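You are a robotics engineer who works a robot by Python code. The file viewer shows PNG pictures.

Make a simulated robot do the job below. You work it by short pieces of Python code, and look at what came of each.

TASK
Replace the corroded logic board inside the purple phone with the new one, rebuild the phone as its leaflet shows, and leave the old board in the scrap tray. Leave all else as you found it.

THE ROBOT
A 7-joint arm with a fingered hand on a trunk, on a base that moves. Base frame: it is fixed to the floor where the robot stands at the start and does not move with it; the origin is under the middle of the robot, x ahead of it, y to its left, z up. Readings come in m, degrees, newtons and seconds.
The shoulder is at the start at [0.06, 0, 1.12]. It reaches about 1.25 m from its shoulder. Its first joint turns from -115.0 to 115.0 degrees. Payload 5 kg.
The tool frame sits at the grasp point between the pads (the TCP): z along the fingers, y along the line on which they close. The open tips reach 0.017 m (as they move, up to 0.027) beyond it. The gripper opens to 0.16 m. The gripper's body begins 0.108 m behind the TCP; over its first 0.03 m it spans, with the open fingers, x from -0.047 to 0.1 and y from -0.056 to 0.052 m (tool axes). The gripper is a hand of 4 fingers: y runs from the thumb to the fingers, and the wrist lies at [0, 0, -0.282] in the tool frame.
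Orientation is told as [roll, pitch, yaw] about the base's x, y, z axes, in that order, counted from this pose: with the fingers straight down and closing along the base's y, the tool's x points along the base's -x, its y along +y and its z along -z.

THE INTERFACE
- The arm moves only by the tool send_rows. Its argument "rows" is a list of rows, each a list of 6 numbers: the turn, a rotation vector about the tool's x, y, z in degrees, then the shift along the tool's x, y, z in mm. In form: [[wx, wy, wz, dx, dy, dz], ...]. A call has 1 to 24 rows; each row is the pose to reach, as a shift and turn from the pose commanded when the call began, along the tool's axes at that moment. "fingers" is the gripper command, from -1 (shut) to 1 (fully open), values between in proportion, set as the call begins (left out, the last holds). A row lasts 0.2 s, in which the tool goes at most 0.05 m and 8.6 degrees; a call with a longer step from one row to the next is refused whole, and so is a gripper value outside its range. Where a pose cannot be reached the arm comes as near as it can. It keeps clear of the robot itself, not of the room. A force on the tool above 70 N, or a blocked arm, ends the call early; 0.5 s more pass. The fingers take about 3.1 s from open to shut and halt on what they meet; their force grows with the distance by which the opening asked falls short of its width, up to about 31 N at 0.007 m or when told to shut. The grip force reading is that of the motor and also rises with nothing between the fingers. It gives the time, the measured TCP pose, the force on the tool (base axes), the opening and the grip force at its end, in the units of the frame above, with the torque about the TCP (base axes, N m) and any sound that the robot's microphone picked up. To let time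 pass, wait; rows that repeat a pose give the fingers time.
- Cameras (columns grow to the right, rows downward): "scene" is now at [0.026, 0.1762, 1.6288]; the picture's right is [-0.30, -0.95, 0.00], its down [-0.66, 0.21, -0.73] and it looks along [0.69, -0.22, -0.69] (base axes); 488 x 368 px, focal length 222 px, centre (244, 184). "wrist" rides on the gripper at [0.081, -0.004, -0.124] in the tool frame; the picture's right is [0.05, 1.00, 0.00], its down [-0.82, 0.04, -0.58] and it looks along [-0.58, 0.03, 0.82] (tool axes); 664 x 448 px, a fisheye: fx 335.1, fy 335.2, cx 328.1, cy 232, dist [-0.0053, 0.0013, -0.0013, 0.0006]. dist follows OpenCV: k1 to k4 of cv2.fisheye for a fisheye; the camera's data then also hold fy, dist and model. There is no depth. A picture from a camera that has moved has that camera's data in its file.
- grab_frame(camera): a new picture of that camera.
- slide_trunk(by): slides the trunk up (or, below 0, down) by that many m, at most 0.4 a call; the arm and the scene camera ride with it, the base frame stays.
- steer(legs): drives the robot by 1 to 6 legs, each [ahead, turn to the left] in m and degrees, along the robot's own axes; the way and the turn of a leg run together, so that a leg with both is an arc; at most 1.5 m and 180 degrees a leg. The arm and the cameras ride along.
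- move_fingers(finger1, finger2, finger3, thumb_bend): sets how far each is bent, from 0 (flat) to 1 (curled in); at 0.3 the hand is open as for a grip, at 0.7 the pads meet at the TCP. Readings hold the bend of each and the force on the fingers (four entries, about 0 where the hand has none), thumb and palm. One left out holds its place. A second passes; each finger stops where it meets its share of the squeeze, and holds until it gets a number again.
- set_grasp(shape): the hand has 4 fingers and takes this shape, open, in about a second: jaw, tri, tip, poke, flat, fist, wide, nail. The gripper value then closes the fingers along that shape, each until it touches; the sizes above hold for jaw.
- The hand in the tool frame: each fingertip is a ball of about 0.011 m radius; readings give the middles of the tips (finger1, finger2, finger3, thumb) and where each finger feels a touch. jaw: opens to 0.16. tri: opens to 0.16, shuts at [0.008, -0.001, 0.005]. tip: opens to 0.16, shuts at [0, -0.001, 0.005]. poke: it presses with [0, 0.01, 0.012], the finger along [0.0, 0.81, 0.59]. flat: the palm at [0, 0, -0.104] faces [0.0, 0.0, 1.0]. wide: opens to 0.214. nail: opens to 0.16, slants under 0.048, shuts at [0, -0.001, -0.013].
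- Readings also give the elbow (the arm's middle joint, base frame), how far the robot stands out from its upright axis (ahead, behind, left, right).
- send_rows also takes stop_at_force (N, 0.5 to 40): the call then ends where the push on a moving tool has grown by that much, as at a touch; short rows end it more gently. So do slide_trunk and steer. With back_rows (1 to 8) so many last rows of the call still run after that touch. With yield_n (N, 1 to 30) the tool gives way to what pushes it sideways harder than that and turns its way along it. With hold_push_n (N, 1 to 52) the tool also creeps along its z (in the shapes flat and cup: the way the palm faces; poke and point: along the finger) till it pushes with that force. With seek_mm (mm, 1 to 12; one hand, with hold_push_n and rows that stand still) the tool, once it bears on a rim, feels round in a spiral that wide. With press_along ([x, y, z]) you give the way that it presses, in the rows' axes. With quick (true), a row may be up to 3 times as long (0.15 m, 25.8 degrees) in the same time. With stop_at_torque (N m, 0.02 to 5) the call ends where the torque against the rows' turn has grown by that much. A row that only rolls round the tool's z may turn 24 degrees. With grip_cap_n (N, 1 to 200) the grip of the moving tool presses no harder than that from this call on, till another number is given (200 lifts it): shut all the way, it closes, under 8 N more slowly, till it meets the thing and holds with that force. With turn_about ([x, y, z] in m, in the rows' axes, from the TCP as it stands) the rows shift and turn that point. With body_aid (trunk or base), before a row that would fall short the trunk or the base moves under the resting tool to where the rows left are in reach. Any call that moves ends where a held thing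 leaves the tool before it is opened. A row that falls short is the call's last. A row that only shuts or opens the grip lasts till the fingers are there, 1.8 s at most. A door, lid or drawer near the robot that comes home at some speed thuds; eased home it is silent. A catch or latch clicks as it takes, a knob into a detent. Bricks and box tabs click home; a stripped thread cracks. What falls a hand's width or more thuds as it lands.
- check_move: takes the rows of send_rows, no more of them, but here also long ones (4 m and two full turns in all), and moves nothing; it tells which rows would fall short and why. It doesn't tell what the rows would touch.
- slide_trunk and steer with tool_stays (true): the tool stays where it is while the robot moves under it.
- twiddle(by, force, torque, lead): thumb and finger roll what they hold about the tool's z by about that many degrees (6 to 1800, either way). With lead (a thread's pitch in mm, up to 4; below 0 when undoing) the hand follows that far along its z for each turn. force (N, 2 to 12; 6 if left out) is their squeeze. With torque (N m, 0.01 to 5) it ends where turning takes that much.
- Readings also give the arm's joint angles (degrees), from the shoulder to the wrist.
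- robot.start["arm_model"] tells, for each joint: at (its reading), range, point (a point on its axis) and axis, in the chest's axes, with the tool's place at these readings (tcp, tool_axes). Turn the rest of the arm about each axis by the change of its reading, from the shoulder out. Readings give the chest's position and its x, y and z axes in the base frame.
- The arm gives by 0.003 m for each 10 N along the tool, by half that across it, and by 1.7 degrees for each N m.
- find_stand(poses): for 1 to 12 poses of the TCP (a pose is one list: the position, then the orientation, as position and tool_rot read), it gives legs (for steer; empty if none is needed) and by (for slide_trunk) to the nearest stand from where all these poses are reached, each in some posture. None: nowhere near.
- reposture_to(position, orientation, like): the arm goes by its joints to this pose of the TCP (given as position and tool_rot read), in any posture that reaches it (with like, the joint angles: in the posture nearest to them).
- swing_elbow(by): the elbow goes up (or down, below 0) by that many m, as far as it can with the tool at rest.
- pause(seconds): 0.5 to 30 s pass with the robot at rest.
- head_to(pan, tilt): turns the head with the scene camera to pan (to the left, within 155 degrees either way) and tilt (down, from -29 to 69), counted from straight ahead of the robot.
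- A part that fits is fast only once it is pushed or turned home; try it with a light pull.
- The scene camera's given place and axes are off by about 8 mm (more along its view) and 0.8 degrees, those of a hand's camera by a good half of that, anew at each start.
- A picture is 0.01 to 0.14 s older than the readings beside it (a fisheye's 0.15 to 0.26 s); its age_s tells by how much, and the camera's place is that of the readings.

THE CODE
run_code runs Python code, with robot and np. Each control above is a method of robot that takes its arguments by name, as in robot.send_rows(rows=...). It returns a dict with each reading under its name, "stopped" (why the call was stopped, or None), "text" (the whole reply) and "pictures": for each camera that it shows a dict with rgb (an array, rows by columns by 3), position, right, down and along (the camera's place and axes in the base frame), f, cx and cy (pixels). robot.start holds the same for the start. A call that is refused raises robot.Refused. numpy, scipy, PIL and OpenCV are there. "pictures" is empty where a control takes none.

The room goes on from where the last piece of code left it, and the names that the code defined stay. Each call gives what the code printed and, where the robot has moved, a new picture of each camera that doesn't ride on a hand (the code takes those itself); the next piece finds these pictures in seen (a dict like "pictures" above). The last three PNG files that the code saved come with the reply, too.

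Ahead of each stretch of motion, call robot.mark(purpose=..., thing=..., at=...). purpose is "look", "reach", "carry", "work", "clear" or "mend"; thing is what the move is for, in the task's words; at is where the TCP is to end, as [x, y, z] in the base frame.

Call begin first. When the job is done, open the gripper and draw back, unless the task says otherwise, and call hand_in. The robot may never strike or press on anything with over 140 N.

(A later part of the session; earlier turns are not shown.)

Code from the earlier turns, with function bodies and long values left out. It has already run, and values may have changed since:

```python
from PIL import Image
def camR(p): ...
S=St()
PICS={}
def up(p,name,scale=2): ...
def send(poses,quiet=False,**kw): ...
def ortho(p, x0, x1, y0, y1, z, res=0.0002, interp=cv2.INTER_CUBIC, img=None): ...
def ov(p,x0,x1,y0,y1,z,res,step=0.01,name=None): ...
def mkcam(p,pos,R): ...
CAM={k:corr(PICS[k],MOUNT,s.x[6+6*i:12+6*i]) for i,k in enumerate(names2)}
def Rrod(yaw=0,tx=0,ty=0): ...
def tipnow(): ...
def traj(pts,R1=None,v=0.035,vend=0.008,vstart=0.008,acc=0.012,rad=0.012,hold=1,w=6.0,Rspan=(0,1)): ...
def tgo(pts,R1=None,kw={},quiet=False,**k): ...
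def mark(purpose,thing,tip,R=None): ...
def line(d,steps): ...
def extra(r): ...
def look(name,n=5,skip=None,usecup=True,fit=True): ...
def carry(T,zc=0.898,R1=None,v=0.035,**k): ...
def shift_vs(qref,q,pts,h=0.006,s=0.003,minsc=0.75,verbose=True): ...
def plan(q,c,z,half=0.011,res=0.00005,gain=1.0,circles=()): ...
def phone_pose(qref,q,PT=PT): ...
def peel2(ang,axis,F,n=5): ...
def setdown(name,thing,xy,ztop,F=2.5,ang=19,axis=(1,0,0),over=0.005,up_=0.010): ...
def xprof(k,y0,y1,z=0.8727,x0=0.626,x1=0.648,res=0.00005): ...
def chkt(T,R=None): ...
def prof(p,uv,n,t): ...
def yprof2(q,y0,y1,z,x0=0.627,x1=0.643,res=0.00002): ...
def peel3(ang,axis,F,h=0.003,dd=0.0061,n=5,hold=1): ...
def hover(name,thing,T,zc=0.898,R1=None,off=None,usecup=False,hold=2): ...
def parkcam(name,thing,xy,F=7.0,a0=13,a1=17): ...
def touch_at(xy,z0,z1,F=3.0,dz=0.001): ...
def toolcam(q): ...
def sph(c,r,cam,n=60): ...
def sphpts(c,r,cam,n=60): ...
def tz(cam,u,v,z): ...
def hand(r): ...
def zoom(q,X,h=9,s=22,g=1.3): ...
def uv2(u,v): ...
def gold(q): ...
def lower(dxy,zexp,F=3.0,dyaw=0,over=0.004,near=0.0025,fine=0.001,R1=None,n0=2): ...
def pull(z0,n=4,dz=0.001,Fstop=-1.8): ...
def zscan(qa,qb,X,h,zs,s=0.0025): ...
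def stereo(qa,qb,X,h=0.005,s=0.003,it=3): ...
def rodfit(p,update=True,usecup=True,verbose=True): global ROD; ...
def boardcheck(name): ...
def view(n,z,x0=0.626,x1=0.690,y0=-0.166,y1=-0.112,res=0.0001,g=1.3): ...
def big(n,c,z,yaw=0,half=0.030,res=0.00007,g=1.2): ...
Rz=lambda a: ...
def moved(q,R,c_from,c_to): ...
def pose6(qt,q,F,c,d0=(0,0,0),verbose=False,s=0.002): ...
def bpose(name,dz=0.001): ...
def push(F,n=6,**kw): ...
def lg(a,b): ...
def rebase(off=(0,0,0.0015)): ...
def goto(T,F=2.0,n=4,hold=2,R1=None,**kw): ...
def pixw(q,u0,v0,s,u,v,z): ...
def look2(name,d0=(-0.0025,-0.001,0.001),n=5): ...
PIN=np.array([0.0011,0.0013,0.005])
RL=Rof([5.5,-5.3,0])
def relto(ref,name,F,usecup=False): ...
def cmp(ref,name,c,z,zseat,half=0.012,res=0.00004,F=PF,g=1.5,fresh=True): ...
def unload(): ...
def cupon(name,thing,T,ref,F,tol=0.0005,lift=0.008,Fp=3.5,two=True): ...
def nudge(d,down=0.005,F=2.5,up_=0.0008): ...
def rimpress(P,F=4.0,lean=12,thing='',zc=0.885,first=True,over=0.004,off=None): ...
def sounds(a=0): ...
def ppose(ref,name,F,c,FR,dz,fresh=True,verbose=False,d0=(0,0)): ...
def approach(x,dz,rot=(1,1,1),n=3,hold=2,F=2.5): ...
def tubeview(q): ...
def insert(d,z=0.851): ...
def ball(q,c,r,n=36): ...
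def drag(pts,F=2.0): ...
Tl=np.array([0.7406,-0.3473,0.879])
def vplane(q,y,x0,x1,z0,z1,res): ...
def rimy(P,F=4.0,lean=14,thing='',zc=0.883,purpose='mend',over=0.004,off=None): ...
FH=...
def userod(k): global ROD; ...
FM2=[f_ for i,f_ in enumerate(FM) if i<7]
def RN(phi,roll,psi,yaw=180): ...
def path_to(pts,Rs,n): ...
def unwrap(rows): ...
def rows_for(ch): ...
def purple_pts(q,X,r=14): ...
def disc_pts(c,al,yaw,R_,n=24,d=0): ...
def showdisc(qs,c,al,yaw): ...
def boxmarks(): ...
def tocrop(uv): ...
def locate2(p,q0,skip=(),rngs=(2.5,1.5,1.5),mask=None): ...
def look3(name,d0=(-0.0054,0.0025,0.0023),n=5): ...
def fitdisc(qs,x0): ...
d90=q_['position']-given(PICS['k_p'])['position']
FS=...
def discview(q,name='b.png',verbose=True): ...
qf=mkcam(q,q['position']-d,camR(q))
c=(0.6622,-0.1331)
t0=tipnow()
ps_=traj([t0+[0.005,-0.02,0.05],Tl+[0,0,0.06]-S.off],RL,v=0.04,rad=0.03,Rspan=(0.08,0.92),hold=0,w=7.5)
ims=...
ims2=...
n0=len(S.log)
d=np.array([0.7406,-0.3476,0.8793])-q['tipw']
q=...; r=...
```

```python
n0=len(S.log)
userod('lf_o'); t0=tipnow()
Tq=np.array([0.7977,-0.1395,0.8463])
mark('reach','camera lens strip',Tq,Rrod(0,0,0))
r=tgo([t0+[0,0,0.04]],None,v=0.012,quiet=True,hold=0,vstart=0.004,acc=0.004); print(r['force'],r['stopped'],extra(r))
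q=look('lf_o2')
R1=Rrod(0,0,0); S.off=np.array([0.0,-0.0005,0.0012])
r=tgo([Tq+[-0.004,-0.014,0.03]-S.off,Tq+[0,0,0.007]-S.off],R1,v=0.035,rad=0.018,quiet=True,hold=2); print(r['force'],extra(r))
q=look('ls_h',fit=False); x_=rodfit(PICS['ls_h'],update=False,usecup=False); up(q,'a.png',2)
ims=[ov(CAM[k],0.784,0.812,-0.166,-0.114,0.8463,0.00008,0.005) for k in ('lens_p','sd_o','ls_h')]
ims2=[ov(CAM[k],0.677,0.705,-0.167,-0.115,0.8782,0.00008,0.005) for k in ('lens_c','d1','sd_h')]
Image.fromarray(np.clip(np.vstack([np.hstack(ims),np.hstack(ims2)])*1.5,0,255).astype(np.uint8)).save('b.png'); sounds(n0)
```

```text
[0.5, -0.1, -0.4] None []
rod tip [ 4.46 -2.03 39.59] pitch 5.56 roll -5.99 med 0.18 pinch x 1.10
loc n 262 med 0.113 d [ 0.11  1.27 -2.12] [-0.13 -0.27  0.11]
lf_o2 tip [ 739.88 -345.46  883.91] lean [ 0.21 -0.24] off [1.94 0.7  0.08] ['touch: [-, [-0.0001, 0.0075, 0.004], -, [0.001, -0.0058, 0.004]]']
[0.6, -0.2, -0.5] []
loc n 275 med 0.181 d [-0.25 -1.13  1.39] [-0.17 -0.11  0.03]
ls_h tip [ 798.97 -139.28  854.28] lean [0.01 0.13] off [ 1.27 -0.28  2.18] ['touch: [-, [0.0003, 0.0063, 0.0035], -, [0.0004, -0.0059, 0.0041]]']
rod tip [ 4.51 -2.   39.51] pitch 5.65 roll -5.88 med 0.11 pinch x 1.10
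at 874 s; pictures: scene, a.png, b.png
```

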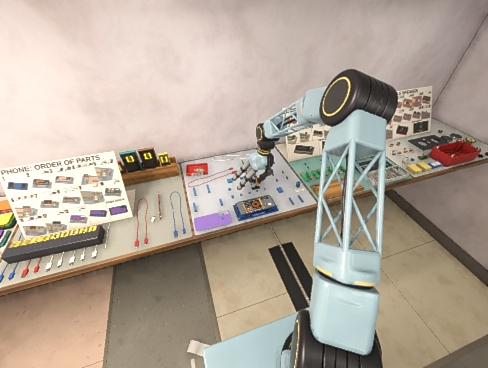

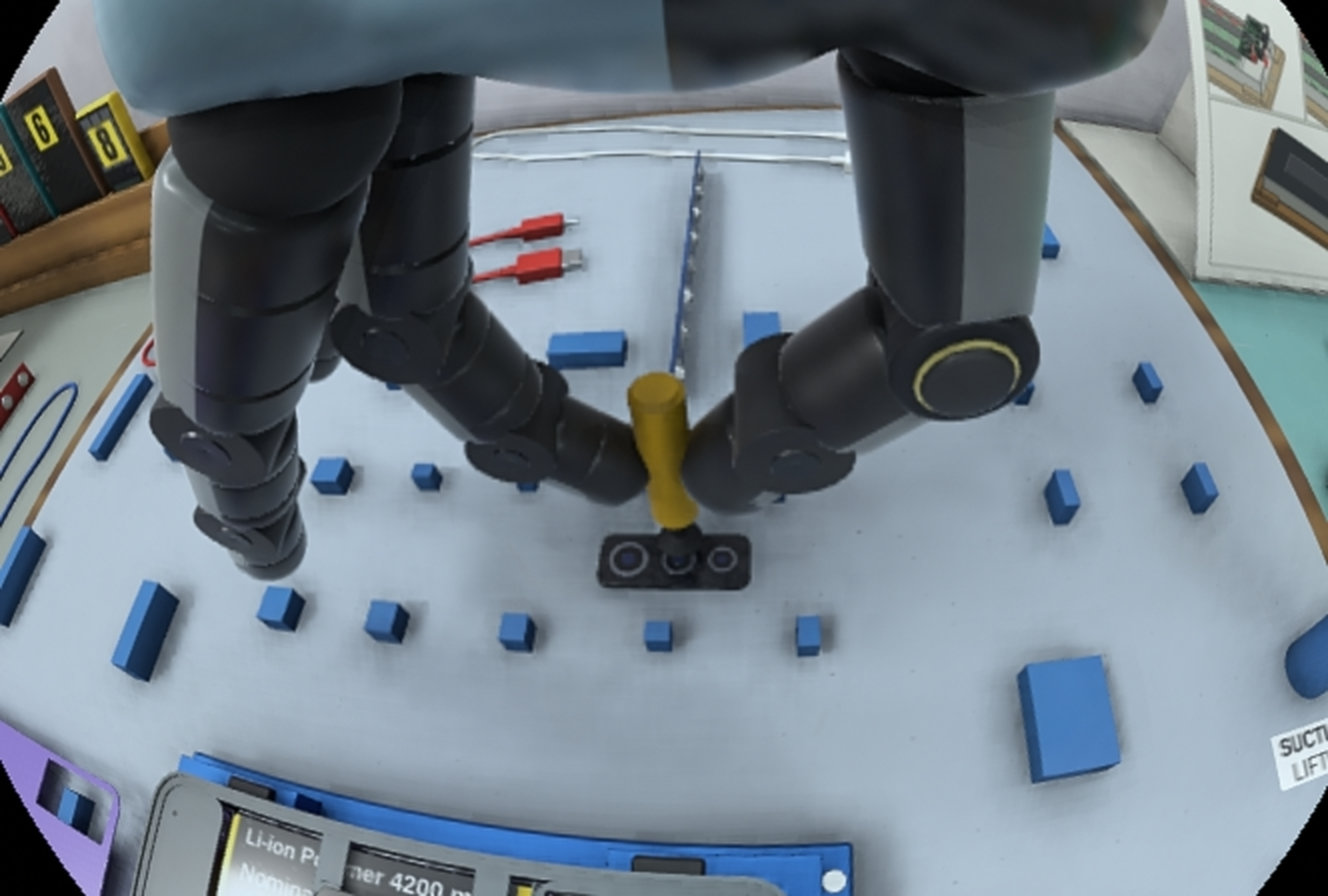

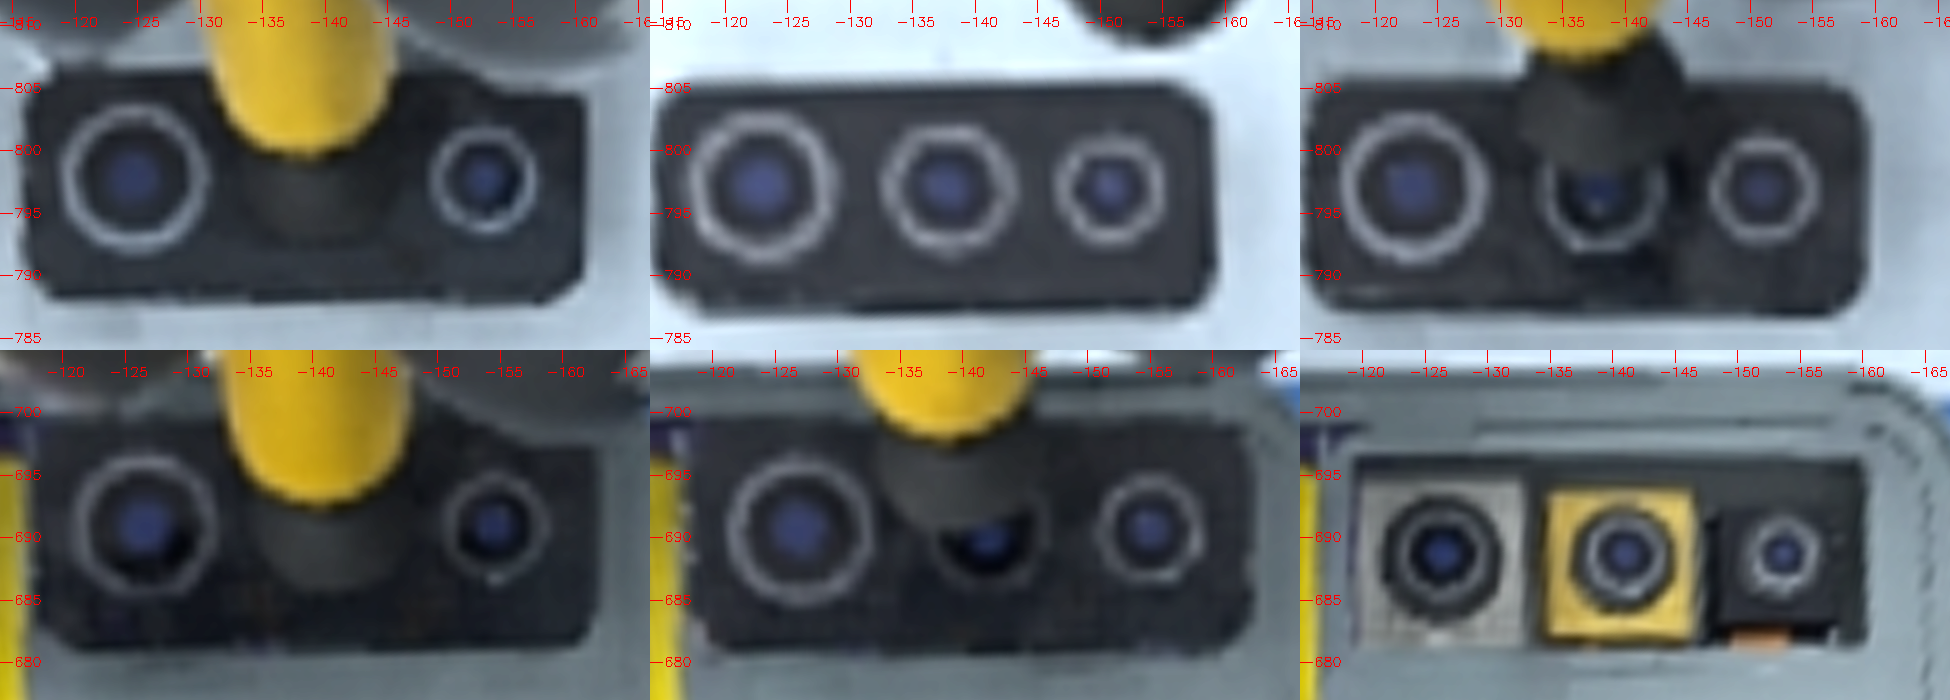

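```python
import datetime, inspect
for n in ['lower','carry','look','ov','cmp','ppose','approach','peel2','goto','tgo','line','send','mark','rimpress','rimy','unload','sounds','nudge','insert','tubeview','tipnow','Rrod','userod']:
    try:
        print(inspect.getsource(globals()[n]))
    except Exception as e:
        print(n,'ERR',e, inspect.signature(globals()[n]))
```

```text
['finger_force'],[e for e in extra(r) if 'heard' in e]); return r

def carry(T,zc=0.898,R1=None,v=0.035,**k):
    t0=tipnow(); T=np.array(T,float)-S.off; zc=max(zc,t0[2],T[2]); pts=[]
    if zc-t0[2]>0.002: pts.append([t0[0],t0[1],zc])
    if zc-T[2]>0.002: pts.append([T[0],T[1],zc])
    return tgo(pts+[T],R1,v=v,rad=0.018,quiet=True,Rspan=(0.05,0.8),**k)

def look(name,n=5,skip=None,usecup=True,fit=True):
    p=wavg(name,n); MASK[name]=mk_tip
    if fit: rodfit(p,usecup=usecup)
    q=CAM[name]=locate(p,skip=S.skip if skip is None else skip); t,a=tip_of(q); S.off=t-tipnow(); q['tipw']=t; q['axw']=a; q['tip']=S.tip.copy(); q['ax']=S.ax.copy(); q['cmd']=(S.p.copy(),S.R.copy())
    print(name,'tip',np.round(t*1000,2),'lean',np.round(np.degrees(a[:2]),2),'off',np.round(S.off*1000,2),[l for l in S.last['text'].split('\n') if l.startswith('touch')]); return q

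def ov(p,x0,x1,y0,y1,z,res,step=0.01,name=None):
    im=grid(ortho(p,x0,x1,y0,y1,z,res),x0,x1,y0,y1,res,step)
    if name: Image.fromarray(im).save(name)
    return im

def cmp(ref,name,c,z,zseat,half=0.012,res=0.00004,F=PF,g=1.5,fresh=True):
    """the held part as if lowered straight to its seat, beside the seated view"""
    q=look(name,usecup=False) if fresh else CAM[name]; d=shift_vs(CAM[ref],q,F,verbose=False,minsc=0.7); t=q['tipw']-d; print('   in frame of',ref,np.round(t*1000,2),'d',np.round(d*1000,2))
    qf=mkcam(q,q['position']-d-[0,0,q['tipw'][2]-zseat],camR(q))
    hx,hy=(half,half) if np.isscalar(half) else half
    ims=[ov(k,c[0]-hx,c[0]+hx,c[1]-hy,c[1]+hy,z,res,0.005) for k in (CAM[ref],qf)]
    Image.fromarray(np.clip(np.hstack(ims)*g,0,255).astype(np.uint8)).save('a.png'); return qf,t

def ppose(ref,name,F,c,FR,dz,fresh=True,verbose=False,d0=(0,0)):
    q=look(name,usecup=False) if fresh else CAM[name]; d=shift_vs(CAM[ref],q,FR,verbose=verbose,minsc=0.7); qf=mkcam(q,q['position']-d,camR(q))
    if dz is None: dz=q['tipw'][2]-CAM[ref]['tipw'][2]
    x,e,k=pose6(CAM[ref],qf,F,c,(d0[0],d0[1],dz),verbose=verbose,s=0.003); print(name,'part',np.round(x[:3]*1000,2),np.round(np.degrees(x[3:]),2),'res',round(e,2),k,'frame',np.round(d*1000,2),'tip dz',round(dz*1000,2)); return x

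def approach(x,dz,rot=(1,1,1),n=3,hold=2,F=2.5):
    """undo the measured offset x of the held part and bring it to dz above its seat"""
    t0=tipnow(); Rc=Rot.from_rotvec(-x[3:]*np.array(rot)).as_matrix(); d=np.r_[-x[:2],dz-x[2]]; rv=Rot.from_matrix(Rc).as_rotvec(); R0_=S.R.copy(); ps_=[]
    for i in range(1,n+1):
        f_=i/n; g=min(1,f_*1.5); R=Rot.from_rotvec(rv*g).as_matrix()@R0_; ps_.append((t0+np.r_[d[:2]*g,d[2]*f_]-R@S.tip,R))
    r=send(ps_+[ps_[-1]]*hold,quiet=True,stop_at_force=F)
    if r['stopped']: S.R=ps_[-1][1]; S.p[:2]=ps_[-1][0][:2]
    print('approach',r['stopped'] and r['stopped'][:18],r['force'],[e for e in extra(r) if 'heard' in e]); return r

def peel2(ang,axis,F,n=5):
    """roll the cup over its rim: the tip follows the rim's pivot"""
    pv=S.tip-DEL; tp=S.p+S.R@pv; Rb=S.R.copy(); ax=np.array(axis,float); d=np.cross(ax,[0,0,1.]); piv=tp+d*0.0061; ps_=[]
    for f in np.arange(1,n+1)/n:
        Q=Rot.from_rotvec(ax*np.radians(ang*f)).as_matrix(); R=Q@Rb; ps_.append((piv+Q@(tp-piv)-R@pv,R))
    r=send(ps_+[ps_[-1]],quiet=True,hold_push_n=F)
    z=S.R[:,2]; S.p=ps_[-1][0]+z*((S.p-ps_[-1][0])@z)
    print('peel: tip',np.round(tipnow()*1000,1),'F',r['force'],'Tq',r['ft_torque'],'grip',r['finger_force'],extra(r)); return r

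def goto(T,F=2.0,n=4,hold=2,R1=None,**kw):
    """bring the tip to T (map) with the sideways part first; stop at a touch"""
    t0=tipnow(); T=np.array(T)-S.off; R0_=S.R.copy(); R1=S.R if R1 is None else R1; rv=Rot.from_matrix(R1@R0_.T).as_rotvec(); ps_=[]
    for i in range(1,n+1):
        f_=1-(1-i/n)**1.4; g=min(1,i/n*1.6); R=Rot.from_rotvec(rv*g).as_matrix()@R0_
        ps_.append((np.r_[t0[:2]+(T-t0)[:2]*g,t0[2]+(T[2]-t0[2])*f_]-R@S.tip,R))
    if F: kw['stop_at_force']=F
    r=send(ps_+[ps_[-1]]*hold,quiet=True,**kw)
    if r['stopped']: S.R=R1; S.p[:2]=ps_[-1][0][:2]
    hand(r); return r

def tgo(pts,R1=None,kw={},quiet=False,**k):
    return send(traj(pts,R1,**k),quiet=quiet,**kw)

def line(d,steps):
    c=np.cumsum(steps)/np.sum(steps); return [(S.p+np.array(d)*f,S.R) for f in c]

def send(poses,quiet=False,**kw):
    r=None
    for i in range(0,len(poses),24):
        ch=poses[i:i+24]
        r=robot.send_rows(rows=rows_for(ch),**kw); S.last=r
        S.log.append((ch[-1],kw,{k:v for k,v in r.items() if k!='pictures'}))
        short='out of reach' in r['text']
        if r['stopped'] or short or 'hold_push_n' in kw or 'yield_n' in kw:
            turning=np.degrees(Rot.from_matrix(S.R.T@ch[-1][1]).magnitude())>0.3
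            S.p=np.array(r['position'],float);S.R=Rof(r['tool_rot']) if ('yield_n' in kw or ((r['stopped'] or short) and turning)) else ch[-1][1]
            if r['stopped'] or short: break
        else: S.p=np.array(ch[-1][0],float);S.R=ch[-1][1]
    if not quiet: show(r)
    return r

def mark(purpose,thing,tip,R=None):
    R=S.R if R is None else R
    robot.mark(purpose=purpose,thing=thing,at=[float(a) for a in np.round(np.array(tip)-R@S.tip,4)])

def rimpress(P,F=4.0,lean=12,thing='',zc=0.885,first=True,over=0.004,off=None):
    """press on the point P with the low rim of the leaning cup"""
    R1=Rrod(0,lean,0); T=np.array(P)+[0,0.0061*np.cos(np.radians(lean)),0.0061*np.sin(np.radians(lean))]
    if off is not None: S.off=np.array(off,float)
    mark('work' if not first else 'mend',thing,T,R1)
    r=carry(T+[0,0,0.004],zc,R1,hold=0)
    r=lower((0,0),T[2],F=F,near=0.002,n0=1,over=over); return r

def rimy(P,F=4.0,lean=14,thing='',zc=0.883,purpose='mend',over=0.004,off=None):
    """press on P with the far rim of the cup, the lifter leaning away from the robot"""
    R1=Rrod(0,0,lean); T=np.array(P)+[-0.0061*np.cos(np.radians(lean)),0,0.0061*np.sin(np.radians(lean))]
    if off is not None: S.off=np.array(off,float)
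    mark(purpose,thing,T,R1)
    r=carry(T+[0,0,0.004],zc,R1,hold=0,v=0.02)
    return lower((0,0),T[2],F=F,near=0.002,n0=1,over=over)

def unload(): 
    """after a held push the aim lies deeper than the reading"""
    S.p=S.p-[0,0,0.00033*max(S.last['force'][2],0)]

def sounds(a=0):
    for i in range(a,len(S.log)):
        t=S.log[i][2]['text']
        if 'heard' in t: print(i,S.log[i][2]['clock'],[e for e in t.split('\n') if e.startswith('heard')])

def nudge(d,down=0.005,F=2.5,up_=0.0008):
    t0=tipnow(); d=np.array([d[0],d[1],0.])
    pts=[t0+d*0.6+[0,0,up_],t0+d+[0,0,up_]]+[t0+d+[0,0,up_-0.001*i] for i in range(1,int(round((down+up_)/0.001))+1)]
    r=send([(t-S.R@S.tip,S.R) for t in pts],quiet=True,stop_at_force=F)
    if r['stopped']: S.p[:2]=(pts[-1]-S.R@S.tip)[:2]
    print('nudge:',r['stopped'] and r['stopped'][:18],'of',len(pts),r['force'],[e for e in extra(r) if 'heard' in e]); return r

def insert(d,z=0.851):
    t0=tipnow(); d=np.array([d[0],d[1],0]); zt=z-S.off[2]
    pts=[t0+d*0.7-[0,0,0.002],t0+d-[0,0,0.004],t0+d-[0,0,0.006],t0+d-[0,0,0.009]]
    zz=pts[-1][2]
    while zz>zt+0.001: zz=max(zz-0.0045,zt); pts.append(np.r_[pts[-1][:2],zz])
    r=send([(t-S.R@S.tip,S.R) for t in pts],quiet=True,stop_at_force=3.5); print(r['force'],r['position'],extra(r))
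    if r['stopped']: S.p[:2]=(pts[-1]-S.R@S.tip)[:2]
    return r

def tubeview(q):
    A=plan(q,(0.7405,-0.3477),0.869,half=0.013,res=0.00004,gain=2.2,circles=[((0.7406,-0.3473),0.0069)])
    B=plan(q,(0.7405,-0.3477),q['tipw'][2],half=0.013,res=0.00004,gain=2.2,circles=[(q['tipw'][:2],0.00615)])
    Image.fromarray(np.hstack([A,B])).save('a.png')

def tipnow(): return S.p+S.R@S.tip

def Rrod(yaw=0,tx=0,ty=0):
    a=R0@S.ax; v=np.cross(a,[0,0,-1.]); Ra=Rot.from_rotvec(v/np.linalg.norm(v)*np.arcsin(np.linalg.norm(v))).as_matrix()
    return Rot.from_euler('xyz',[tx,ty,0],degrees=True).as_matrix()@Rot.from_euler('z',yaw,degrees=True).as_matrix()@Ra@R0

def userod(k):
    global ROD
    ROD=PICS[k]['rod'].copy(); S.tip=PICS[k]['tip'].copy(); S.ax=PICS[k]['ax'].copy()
at 874 s; pictures: none, as the robot has not moved
```

```python
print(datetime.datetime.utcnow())
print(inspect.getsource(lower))
q=CAM['ls_h']
A=ov(q,0.780,0.815,-0.165,-0.110,0.8463,0.00008,0.005)
B=ov(CAM['lens_c'],0.6735,0.7085,-0.168,-0.113,0.8782,0.00008,0.005)
Image.fromarray(np.clip(np.hstack([A,B])*1.4,0,255).astype(np.uint8)).save('a.png')
Image.fromarray(q['rgb'].astype(np.uint8)).save('b.png')
print(tipnow(),S.off,S.last['force'], [k for k in CAM.keys() if 'len' in k or k.startswith('ls') or k.startswith('d') or k.startswith('c')])
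```

```text
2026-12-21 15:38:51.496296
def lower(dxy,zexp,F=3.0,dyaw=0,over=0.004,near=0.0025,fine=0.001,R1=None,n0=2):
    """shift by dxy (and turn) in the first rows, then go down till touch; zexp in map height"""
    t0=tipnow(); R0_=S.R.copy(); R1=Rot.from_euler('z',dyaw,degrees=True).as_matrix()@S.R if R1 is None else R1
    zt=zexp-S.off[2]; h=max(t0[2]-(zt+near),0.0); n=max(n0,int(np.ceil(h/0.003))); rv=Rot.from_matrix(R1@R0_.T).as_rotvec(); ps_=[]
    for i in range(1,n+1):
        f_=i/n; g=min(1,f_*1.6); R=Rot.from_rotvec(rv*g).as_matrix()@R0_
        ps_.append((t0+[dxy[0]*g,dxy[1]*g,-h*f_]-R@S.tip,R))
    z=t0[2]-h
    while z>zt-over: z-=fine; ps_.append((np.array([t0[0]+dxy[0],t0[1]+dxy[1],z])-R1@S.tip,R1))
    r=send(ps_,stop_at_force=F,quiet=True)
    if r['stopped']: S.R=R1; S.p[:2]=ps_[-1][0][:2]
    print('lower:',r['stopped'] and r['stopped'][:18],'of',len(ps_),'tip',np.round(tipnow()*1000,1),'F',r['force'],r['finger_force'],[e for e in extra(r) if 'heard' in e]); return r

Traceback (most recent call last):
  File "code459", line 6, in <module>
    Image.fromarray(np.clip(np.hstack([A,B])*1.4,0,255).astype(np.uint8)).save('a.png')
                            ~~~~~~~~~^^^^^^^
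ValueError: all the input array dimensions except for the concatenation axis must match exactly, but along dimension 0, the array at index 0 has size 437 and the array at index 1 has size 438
at 874 s; pictures: none, as the robot has not moved
```

```python
q=CAM['ls_h']
A=ov(q,0.780,0.815,-0.165,-0.110,0.8463,0.00008,0.005)
B=ov(CAM['lens_c'],0.6735,0.7085,-0.168,-0.113,0.8782,0.00008,0.005)
h=min(A.shape[0],B.shape[0])
Image.fromarray(np.clip(np.hstack([A[:h],B[:h]])*1.4,0,255).astype(np.uint8)).save('a.png')
Image.fromarray(q['rgb'].astype(np.uint8)).save('b.png')
print(tipnow(),S.off,S.last['force'], [k for k in CAM.keys() if 'len' in k or k.startswith('ls') or k.startswith('d') or k.startswith('c')])
```

```text
[ 0.7977 -0.139   0.8521] [ 0.0013 -0.0003  0.0022] [0.6, -0.2, -0.5] ['c1', 'c2', 'c3', 'c4', 'c5', 'c6', 'c7', 'c8', 'd1', 'lens_c', 'lens_o', 'lens_h', 'lens_p', 'lens_r', 'lens_r1', 'coil_h', 'coil_c0', 'coil_c', 'coil_o', 'coil_p', 'coil_r', 'coax_h', 'coax_c', 'coax_o', 'coax_h2', 'coax2_c', 'coax2_o', 'coax3_w', 'coax3_c', 'coax3_o', 'coax4_h', 'coax4_c', 'coax4_o', 'coax5_c', 'coax6_h', 'coax6_c', 'coax6_o', 'cam1_h', 'cam1_c', 'cam1_o', 'cam1_p', 'cam1_q', 'cam1_r', 'cam2_h', 'cam2_c', 'cam2_o', 'cam2_p', 'cam2_q', 'cam2_r', 'cam3_h', 'cam3_c', 'cam3_o', 'cam3b_c', 'cam3b_o', 'cam3c_c', 'cam3d_c', 'cam3e_c', 'cam3e_o', 'cx_h', 'cx_c', 'cx_d', 'cx_h2', 'cx_c2', 'cx_d2', 'cx_d3', 'cx_d4', 'cx_g', 'cx_g2', 'cx_s', 'cx_o', 'cx_o2', 'cx_ph', 'cx_p', 'cx_p2', 'cx_p3', 'cx_p4', 'cx_r', 'cx_ph2', 'cx_pp', 'co_h', 'co_c', 'co_o', 'co_ph', 'co_ph2', 'co_p', 'co_q', 'ls_h']
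at 874 s; pictures: a.png, b.png
```

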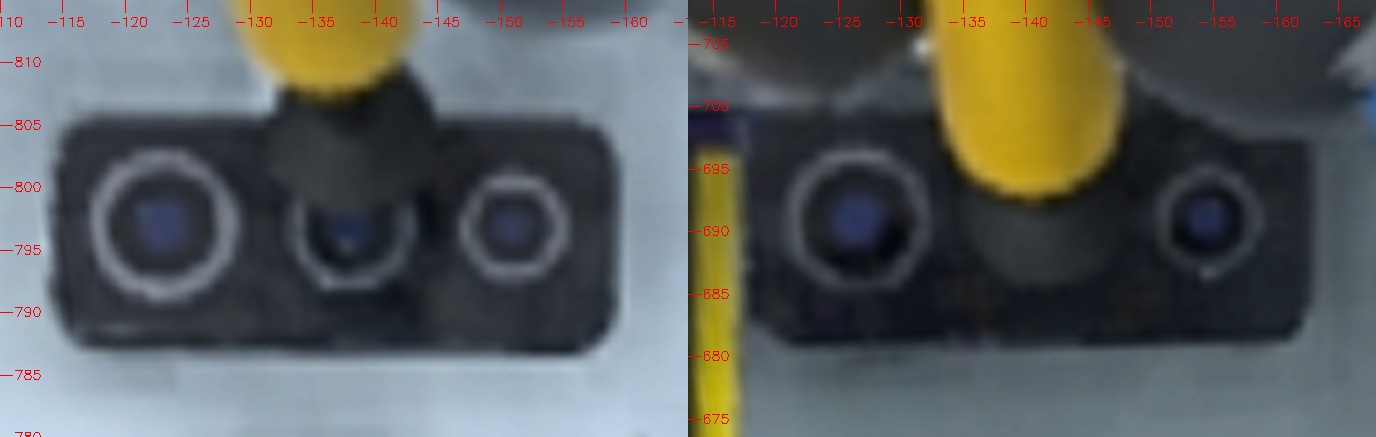

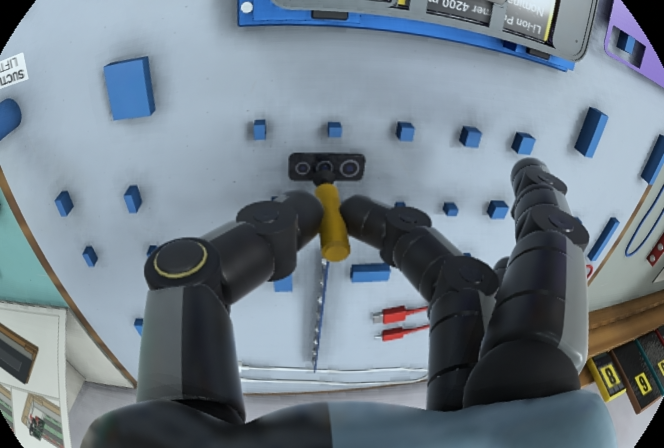

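```python
q=CAM['ls_h']; T=np.array([0.7971,-0.1379,0.8463]); d=T-q['tipw']; print(d)
n0=len(S.log)
mark('reach','lens strip',T)
r=lower(d[:2],0.8463,F=4,near=0.001,n0=2,over=0.005)
q=look('ls_c',fit=False)
A=ov(q,0.780,0.815,-0.165,-0.110,0.8463,0.00008,0.005)
Image.fromarray(np.clip(A*1.4,0,255).astype(np.uint8)).save('a.png')
```

```text
[-0.0019  0.0014 -0.008 ]
lower: stopped in row 7:  of 9 tip [ 795.8 -137.6  844. ] F [0.5, 0.1, 1.1] 30.8 []
loc n 272 med 0.171 d [-1.25 -1.15  1.33] [-0.02 -0.11  0.22]
ls_c tip [ 797.2  -139.28  846.06] lean [0.15 0.18] off [ 1.37 -1.66  2.09] ['touch: [-, [-0.0011, 0.0071, 0.0043], -, [0.0002, -0.0058, 0.0047]]']
at 876 s; pictures: scene, a.png
```

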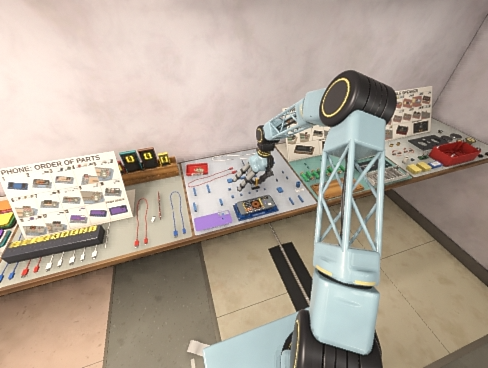

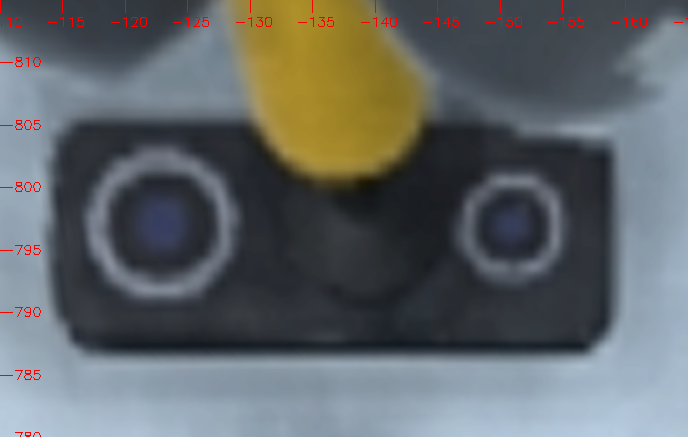

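```python
mark('carry','lens strip',tipnow()+[0,0,0.009])
r=send(line([0,0,0.009],[1,1,1.5,2])+[(S.p+[0,0,0.009],S.R)],quiet=True); print(r['force'],extra(r))
q=look('ls_o',fit=False)
A=ov(q,0.780,0.815,-0.165,-0.110,q['tipw'][2],0.00008,0.005)
Image.fromarray(np.clip(A*1.4,0,255).astype(np.uint8)).save('a.png')
Image.fromarray(q['rgb'].astype(np.uint8)).save('b.png')
```

```text
[-0.2, 0.2, -0.6] []
loc n 274 med 0.186 d [ 0.1  -1.24 -1.18] [-0.08 -0.03  0.13]
ls_o tip [ 797.15 -139.28  852.08] lean [0.11 0.18] off [ 1.31 -1.66 -0.9 ] ['touch: [-, [0.0006, 0.0064, 0.004], -, [0.0001, -0.0065, 0.0053]]']
at 877 s; pictures: scene, a.png, b.png
```

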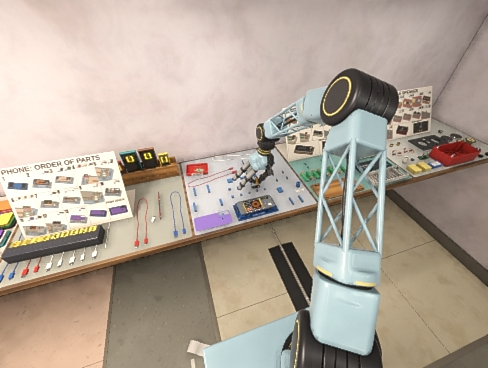

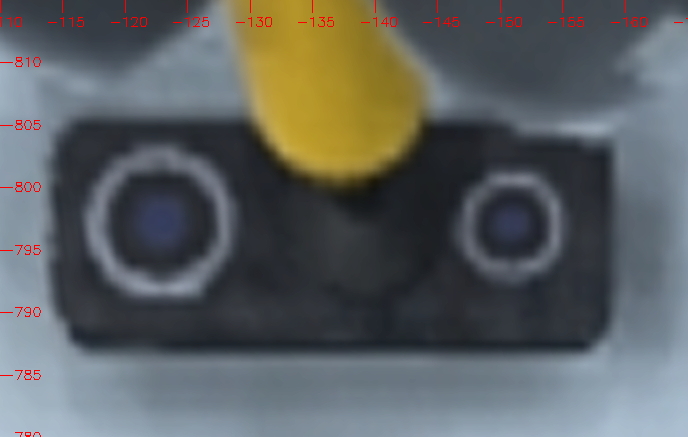

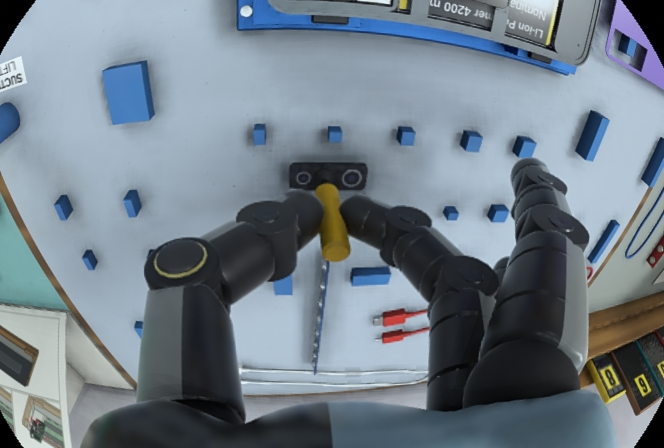

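```python
Ts=np.array([0.6908,-0.1429,0.8782])
S.p-=[0,0,0.002]; S.off=np.array((0.0008,-0.002,0.002))
mark('carry','lens strip',Ts)
r=carry(Ts+[0,0,0.006],0.893,S.R,hold=2); print(r['force'],extra(r))
q=look('ls_p',fit=False)
qf,t=cmp('lens_c','ls_p',(0.691,-0.140),0.8782,0.8782,half=(0.016,0.028),res=0.00008,F=FM2,fresh=False)
Image.fromarray(q['rgb'].astype(np.uint8)).save('b.png')
```

```text
[0.3, -0.2, -0.3] []
loc n 207 med 0.199 d [ 0.74 -3.77  0.68] [ 0.12 -0.26  0.41]
ls_p tip [ 691.92 -143.34  884.8 ] lean [0.33 0.4 ] off [ 1.92 -2.44  2.6 ] ['touch: [-, [0.0001, 0.0067, 0.0032], -, [0.0001, -0.0061, 0.0042]]']
   in frame of lens_c [ 692.16 -142.72  884.8 ] d [-0.24 -0.62  0.  ]
at 879 s; pictures: scene, a.png, b.png
```

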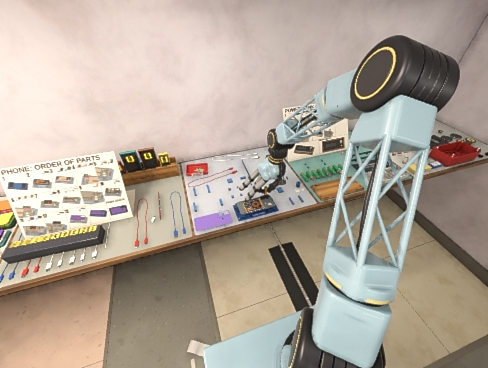

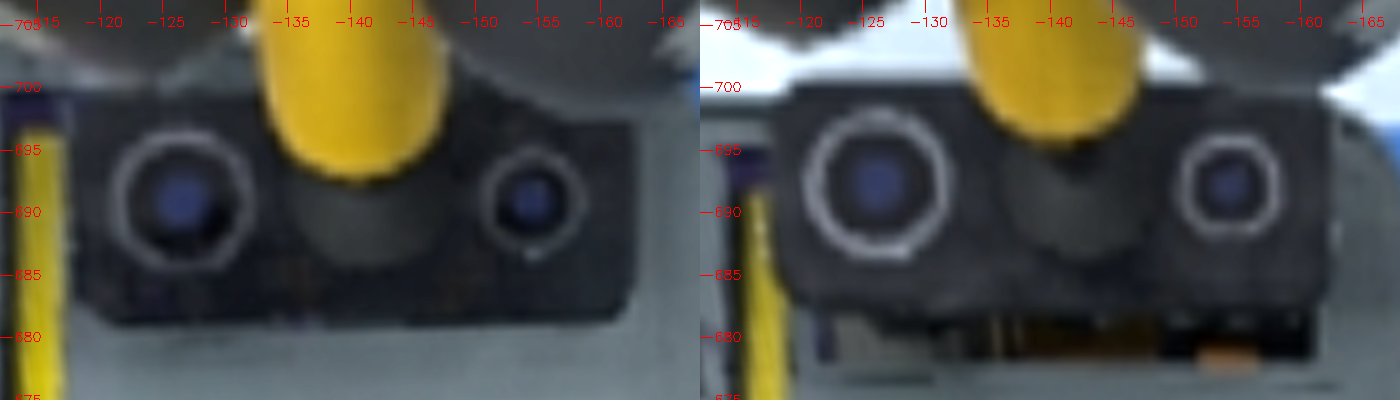

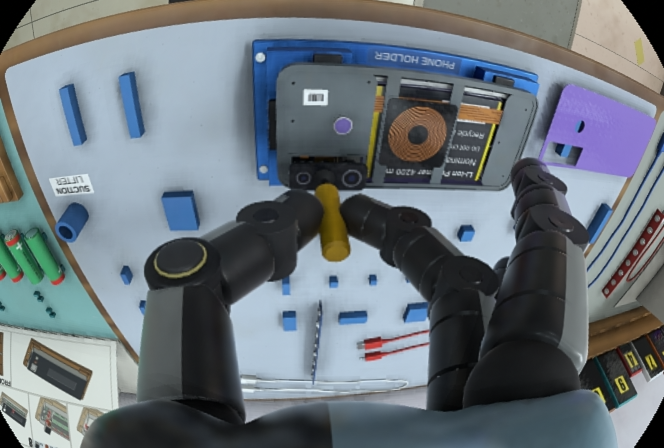

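```python
def lensfit(k,z,c,r0):
    """centre of a bright ring"""
    res=0.00005; h=r0+0.003
    im=ortho(k,c[0]-h,c[0]+h,c[1]-h,c[1]+h,z,res).astype(float).mean(2)
    n=im.shape[0]; m=im.shape[1]
    from scipy.ndimage import map_coordinates
    from scipy.optimize import minimize
    th=np.linspace(0,2*np.pi,72,endpoint=False)
    def sc(p):
        u=m/2-0.5+p[0]+p[2]*np.cos(th); v=n/2-0.5+p[1]+p[2]*np.sin(th)
        return -np.sqrt(np.maximum(map_coordinates(im,[v,u],order=1,mode='nearest'),0)).mean()
    best=min(([a,b,r0/res] for a in range(-40,41,4) for b in range(-40,41,4)),key=sc)
    p=minimize(sc,best,method='Nelder-Mead').x
    return np.array([c[0]-p[1]*res,c[1]-p[0]*res,p[2]*res])*1000
def lenses(k,z=0.8782,dx=0,dy=0):
    a=lensfit(k,z,(0.6908+dx,-0.1265+dy),0.0055); b=lensfit(k,z,(0.6908+dx,-0.1545+dy),0.0039)
    print(np.round(a,2),np.round(b,2),'yaw',round(np.degrees(np.arctan2(b[0]-a[0],a[1]-b[1])),2),'len',round(a[1]-b[1],2)); return a,b
lenses(CAM['lens_c']); lenses(qf,dx=0.001)
for k in ['d1','lens_h','c1','c2','c3']:
    try:
        d=shift_vs(CAM['lens_c'],CAM[k],FH,verbose=False,minsc=0.7); kk=mkcam(CAM[k],CAM[k]['position']-d,camR(CAM[k])); print(k,np.round(d*1000,2),np.round(CAM[k]['position'],3)); lenses(kk)
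    except Exception as e: print(k,e)
```

```text
[ 690.91 -126.6     5.21] [ 690.8  -154.65    3.79] yaw -0.22 len 28.06
[ 692.25 -126.25    5.25] [ 692.15 -154.4     3.64] yaw -0.2 len 28.15
d1 [-0.22 -0.63  0.  ] [ 0.607 -0.151  1.061]
[ 690.74 -126.46    5.21] [ 690.8  -154.37    3.73] yaw 0.11 len 27.91
lens_h [0. 0. 0.] [ 0.714 -0.151  1.027]
[ 692.8 -124.5    5.5] [ 692.8 -152.5    3.9] yaw 0.0 len 28.0
c1 [-0.39  0.28  0.  ] [ 0.579 -0.106  1.062]
[ 682.42 -116.75    0.  ] [ 691.11 -154.7     3.7 ] yaw 12.89 len 37.95
c2 [-0.33  0.04  0.  ] [ 0.578 -0.106  1.047]
[ 690.63 -127.6     5.41] [ 691.   -154.5     3.69] yaw 0.8 len 26.9
c3 [-0.33 -0.    0.  ] [ 0.579 -0.106  1.051]
[ 685.41 -126.39    8.45] [ 691.02 -154.36    3.73] yaw 11.34 len 27.97
at 879 s; pictures: none, as the robot has not moved
```

```python
mark('carry','lens strip',Ts)
r=lower((-0.0014,-0.00035),0.8782,F=1.8,near=0.002,n0=2,over=0.004)
q=look('ls_q',fit=False)
qf,t=cmp('lens_c','ls_q',(0.691,-0.140),0.8782,0.8782,half=(0.016,0.028),res=0.00008,F=FM2,fresh=False)
lenses(qf); sounds(n0)
```

```text
lower: stopped in row 8:  of 8 tip [ 688.6 -141.2  876.8] F [0.8, -0.4, -0.5] 30.9 []
loc n 199 med 0.17 d [-0.16 -3.04  0.2 ] [ 0.02 -0.17  0.35]
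ls_q tip [ 690.17 -143.57  877.64] lean [0.24 0.35] off [ 1.57 -2.32  0.87] ['touch: [-, [0.0, 0.0062, 0.0033], -, [-0.0001, -0.0062, 0.0042]]']
   in frame of lens_c [ 690.27 -143.1   877.64] d [-0.1  -0.48  0.  ]
[ 690.8  -126.5     5.24] [ 690.6  -154.72    3.71] yaw -0.4 len 28.22
at 881 s; pictures: scene, a.png
```

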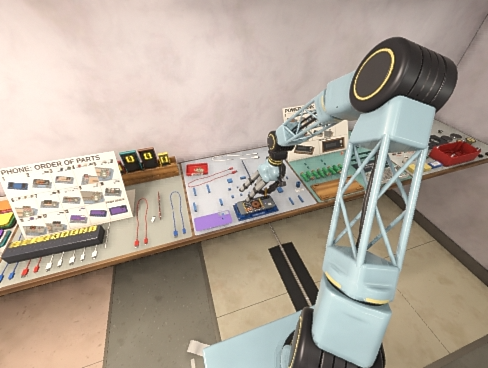

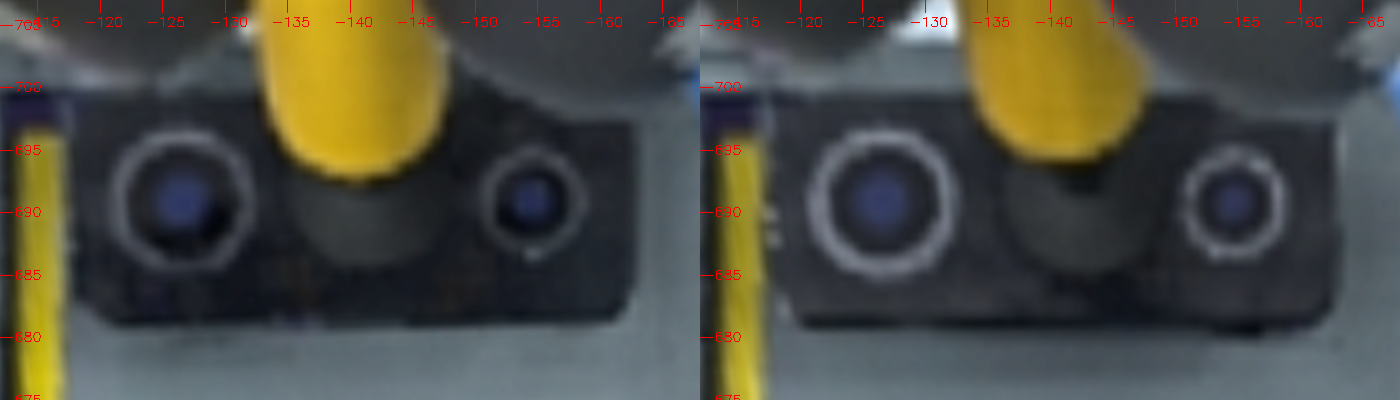

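```python
mark('work','lens strip',Ts,Rrod(0,21,0))
r=peel2(21,(1,0,0),3.5); sounds(n0)
q=look('ls_r',fit=False)
A=ov(q,0.670,0.712,-0.170,-0.110,0.8782,0.00008,0.005)
Image.fromarray(np.clip(A*1.5,0,255).astype(np.uint8)).save('a.png')
Image.fromarray(q['rgb'].astype(np.uint8)).save('b.png')
```

```text
peel: tip [ 688.7 -141.1  878.1] F [0.0, -0.7, 5.4] Tq [0.03, -0.02, -0.04] grip 31.0 ['heard: snap']
529 882.5 ['heard: snap']
loc n 222 med 0.172 d [-0.23 -0.11  0.9 ] [-0.14 -0.13  0.06]
ls_r tip [ 689.93 -142.53  879.37] lean [ 0.19 20.55] off [ 1.18 -1.47  1.24] ['touch: [-, [-0.0011, 0.0072, 0.0044], -, [-0.0003, -0.0058, 0.0043]]']
at 883 s; pictures: scene, a.png, b.png
```

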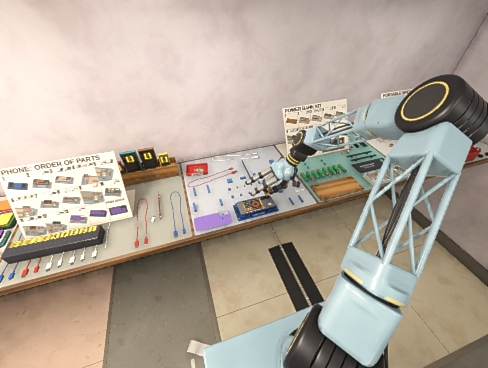

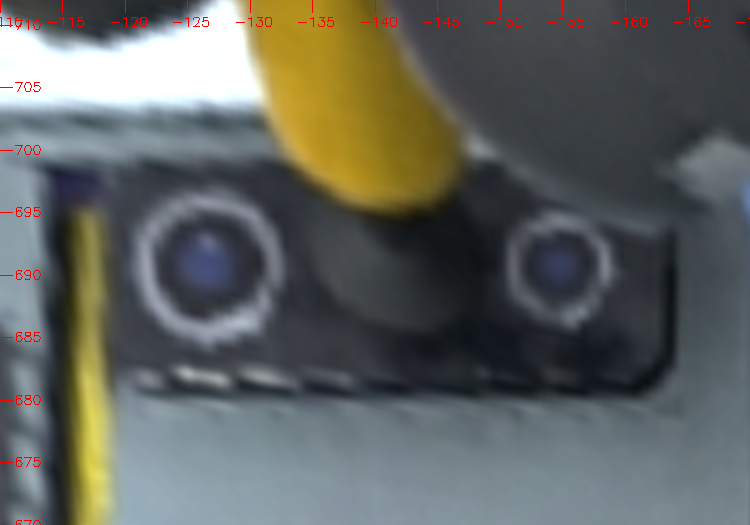

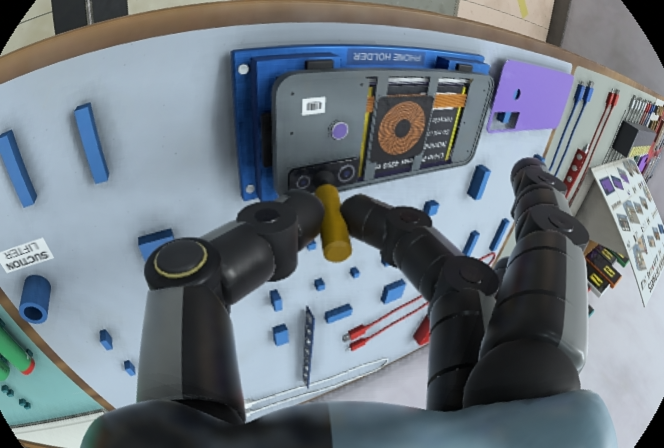

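```python
ims=[CAM[k]['rgb'].astype(np.uint8) for k in ['c1','c2','c3','c4','c5','c6','c7','c8']]
Image.fromarray(np.vstack([np.hstack(ims[0:2]),np.hstack(ims[2:4])])).save('a.png')
Image.fromarray(np.vstack([np.hstack(ims[4:6]),np.hstack(ims[6:8])])).save('b.png')
for k in ['c1','c2','c3','c4','c5','c6','c7','c8']: print(k,np.round(CAM[k]['position'],4),CAM[k].get('tipw'),list(CAM[k].keys()))
print(FH,FM2)
```

```text
c1 [ 0.5789 -0.1056  1.0617] None ['position', 'right', 'down', 'along', 'f', 'cx', 'cy', 'fy', 'dist', 'model', 'age_s', 'rgb', 'tcp', 'rot', 'cf']
c2 [ 0.5782 -0.1057  1.0472] None ['position', 'right', 'down', 'along', 'f', 'cx', 'cy', 'fy', 'dist', 'model', 'age_s', 'rgb', 'tcp', 'rot', 'cf']
c3 [ 0.5785 -0.1056  1.0511] None ['position', 'right', 'down', 'along', 'f', 'cx', 'cy', 'fy', 'dist', 'model', 'age_s', 'rgb', 'tcp', 'rot', 'cf']
c4 [0.5652 0.0986 1.0366] None ['position', 'right', 'down', 'along', 'f', 'cx', 'cy', 'fy', 'dist', 'model', 'age_s', 'rgb', 'tcp', 'rot', 'cf']
c5 [0.5673 0.0988 1.0241] None ['position', 'right', 'down', 'along', 'f', 'cx', 'cy', 'fy', 'dist', 'model', 'age_s', 'rgb', 'tcp', 'rot', 'cf']
c6 [0.5674 0.0991 1.0284] None ['position', 'right', 'down', 'along', 'f', 'cx', 'cy', 'fy', 'dist', 'model', 'age_s', 'rgb', 'tcp', 'rot', 'cf']
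c7 [0.5679 0.0819 1.0261] None ['position', 'right', 'down', 'along', 'f', 'cx', 'cy', 'fy', 'dist', 'model', 'age_s', 'rgb', 'tcp', 'rot', 'cf']
c8 [0.5671 0.0479 1.0188] None ['position', 'right', 'down', 'along', 'f', 'cx', 'cy', 'fy', 'dist', 'model', 'age_s', 'rgb', 'tcp', 'rot', 'cf']
[(0.6245, -0.035, 0.87, 0.006), (0.6245, -0.143, 0.87, 0.006), (0.6195, -0.09, 0.85, 0.008), (0.6225, -0.181, 0.85, 0.004), (0.6225, 0.003, 0.85, 0.004)] [(0.6465, -0.1493, 0.875, 0.008), (0.6365, -0.1213, 0.875, 0.003), (0.6384, -0.161, 0.875, 0.003), (0.6605, -0.161, 0.875, 0.003), (0.6665, -0.028, 0.875, 0.003), (0.6927, -0.014, 0.875, 0.003), (0.6406, -0.014, 0.875, 0.003)]
at 883 s; pictures: a.png, b.png
```

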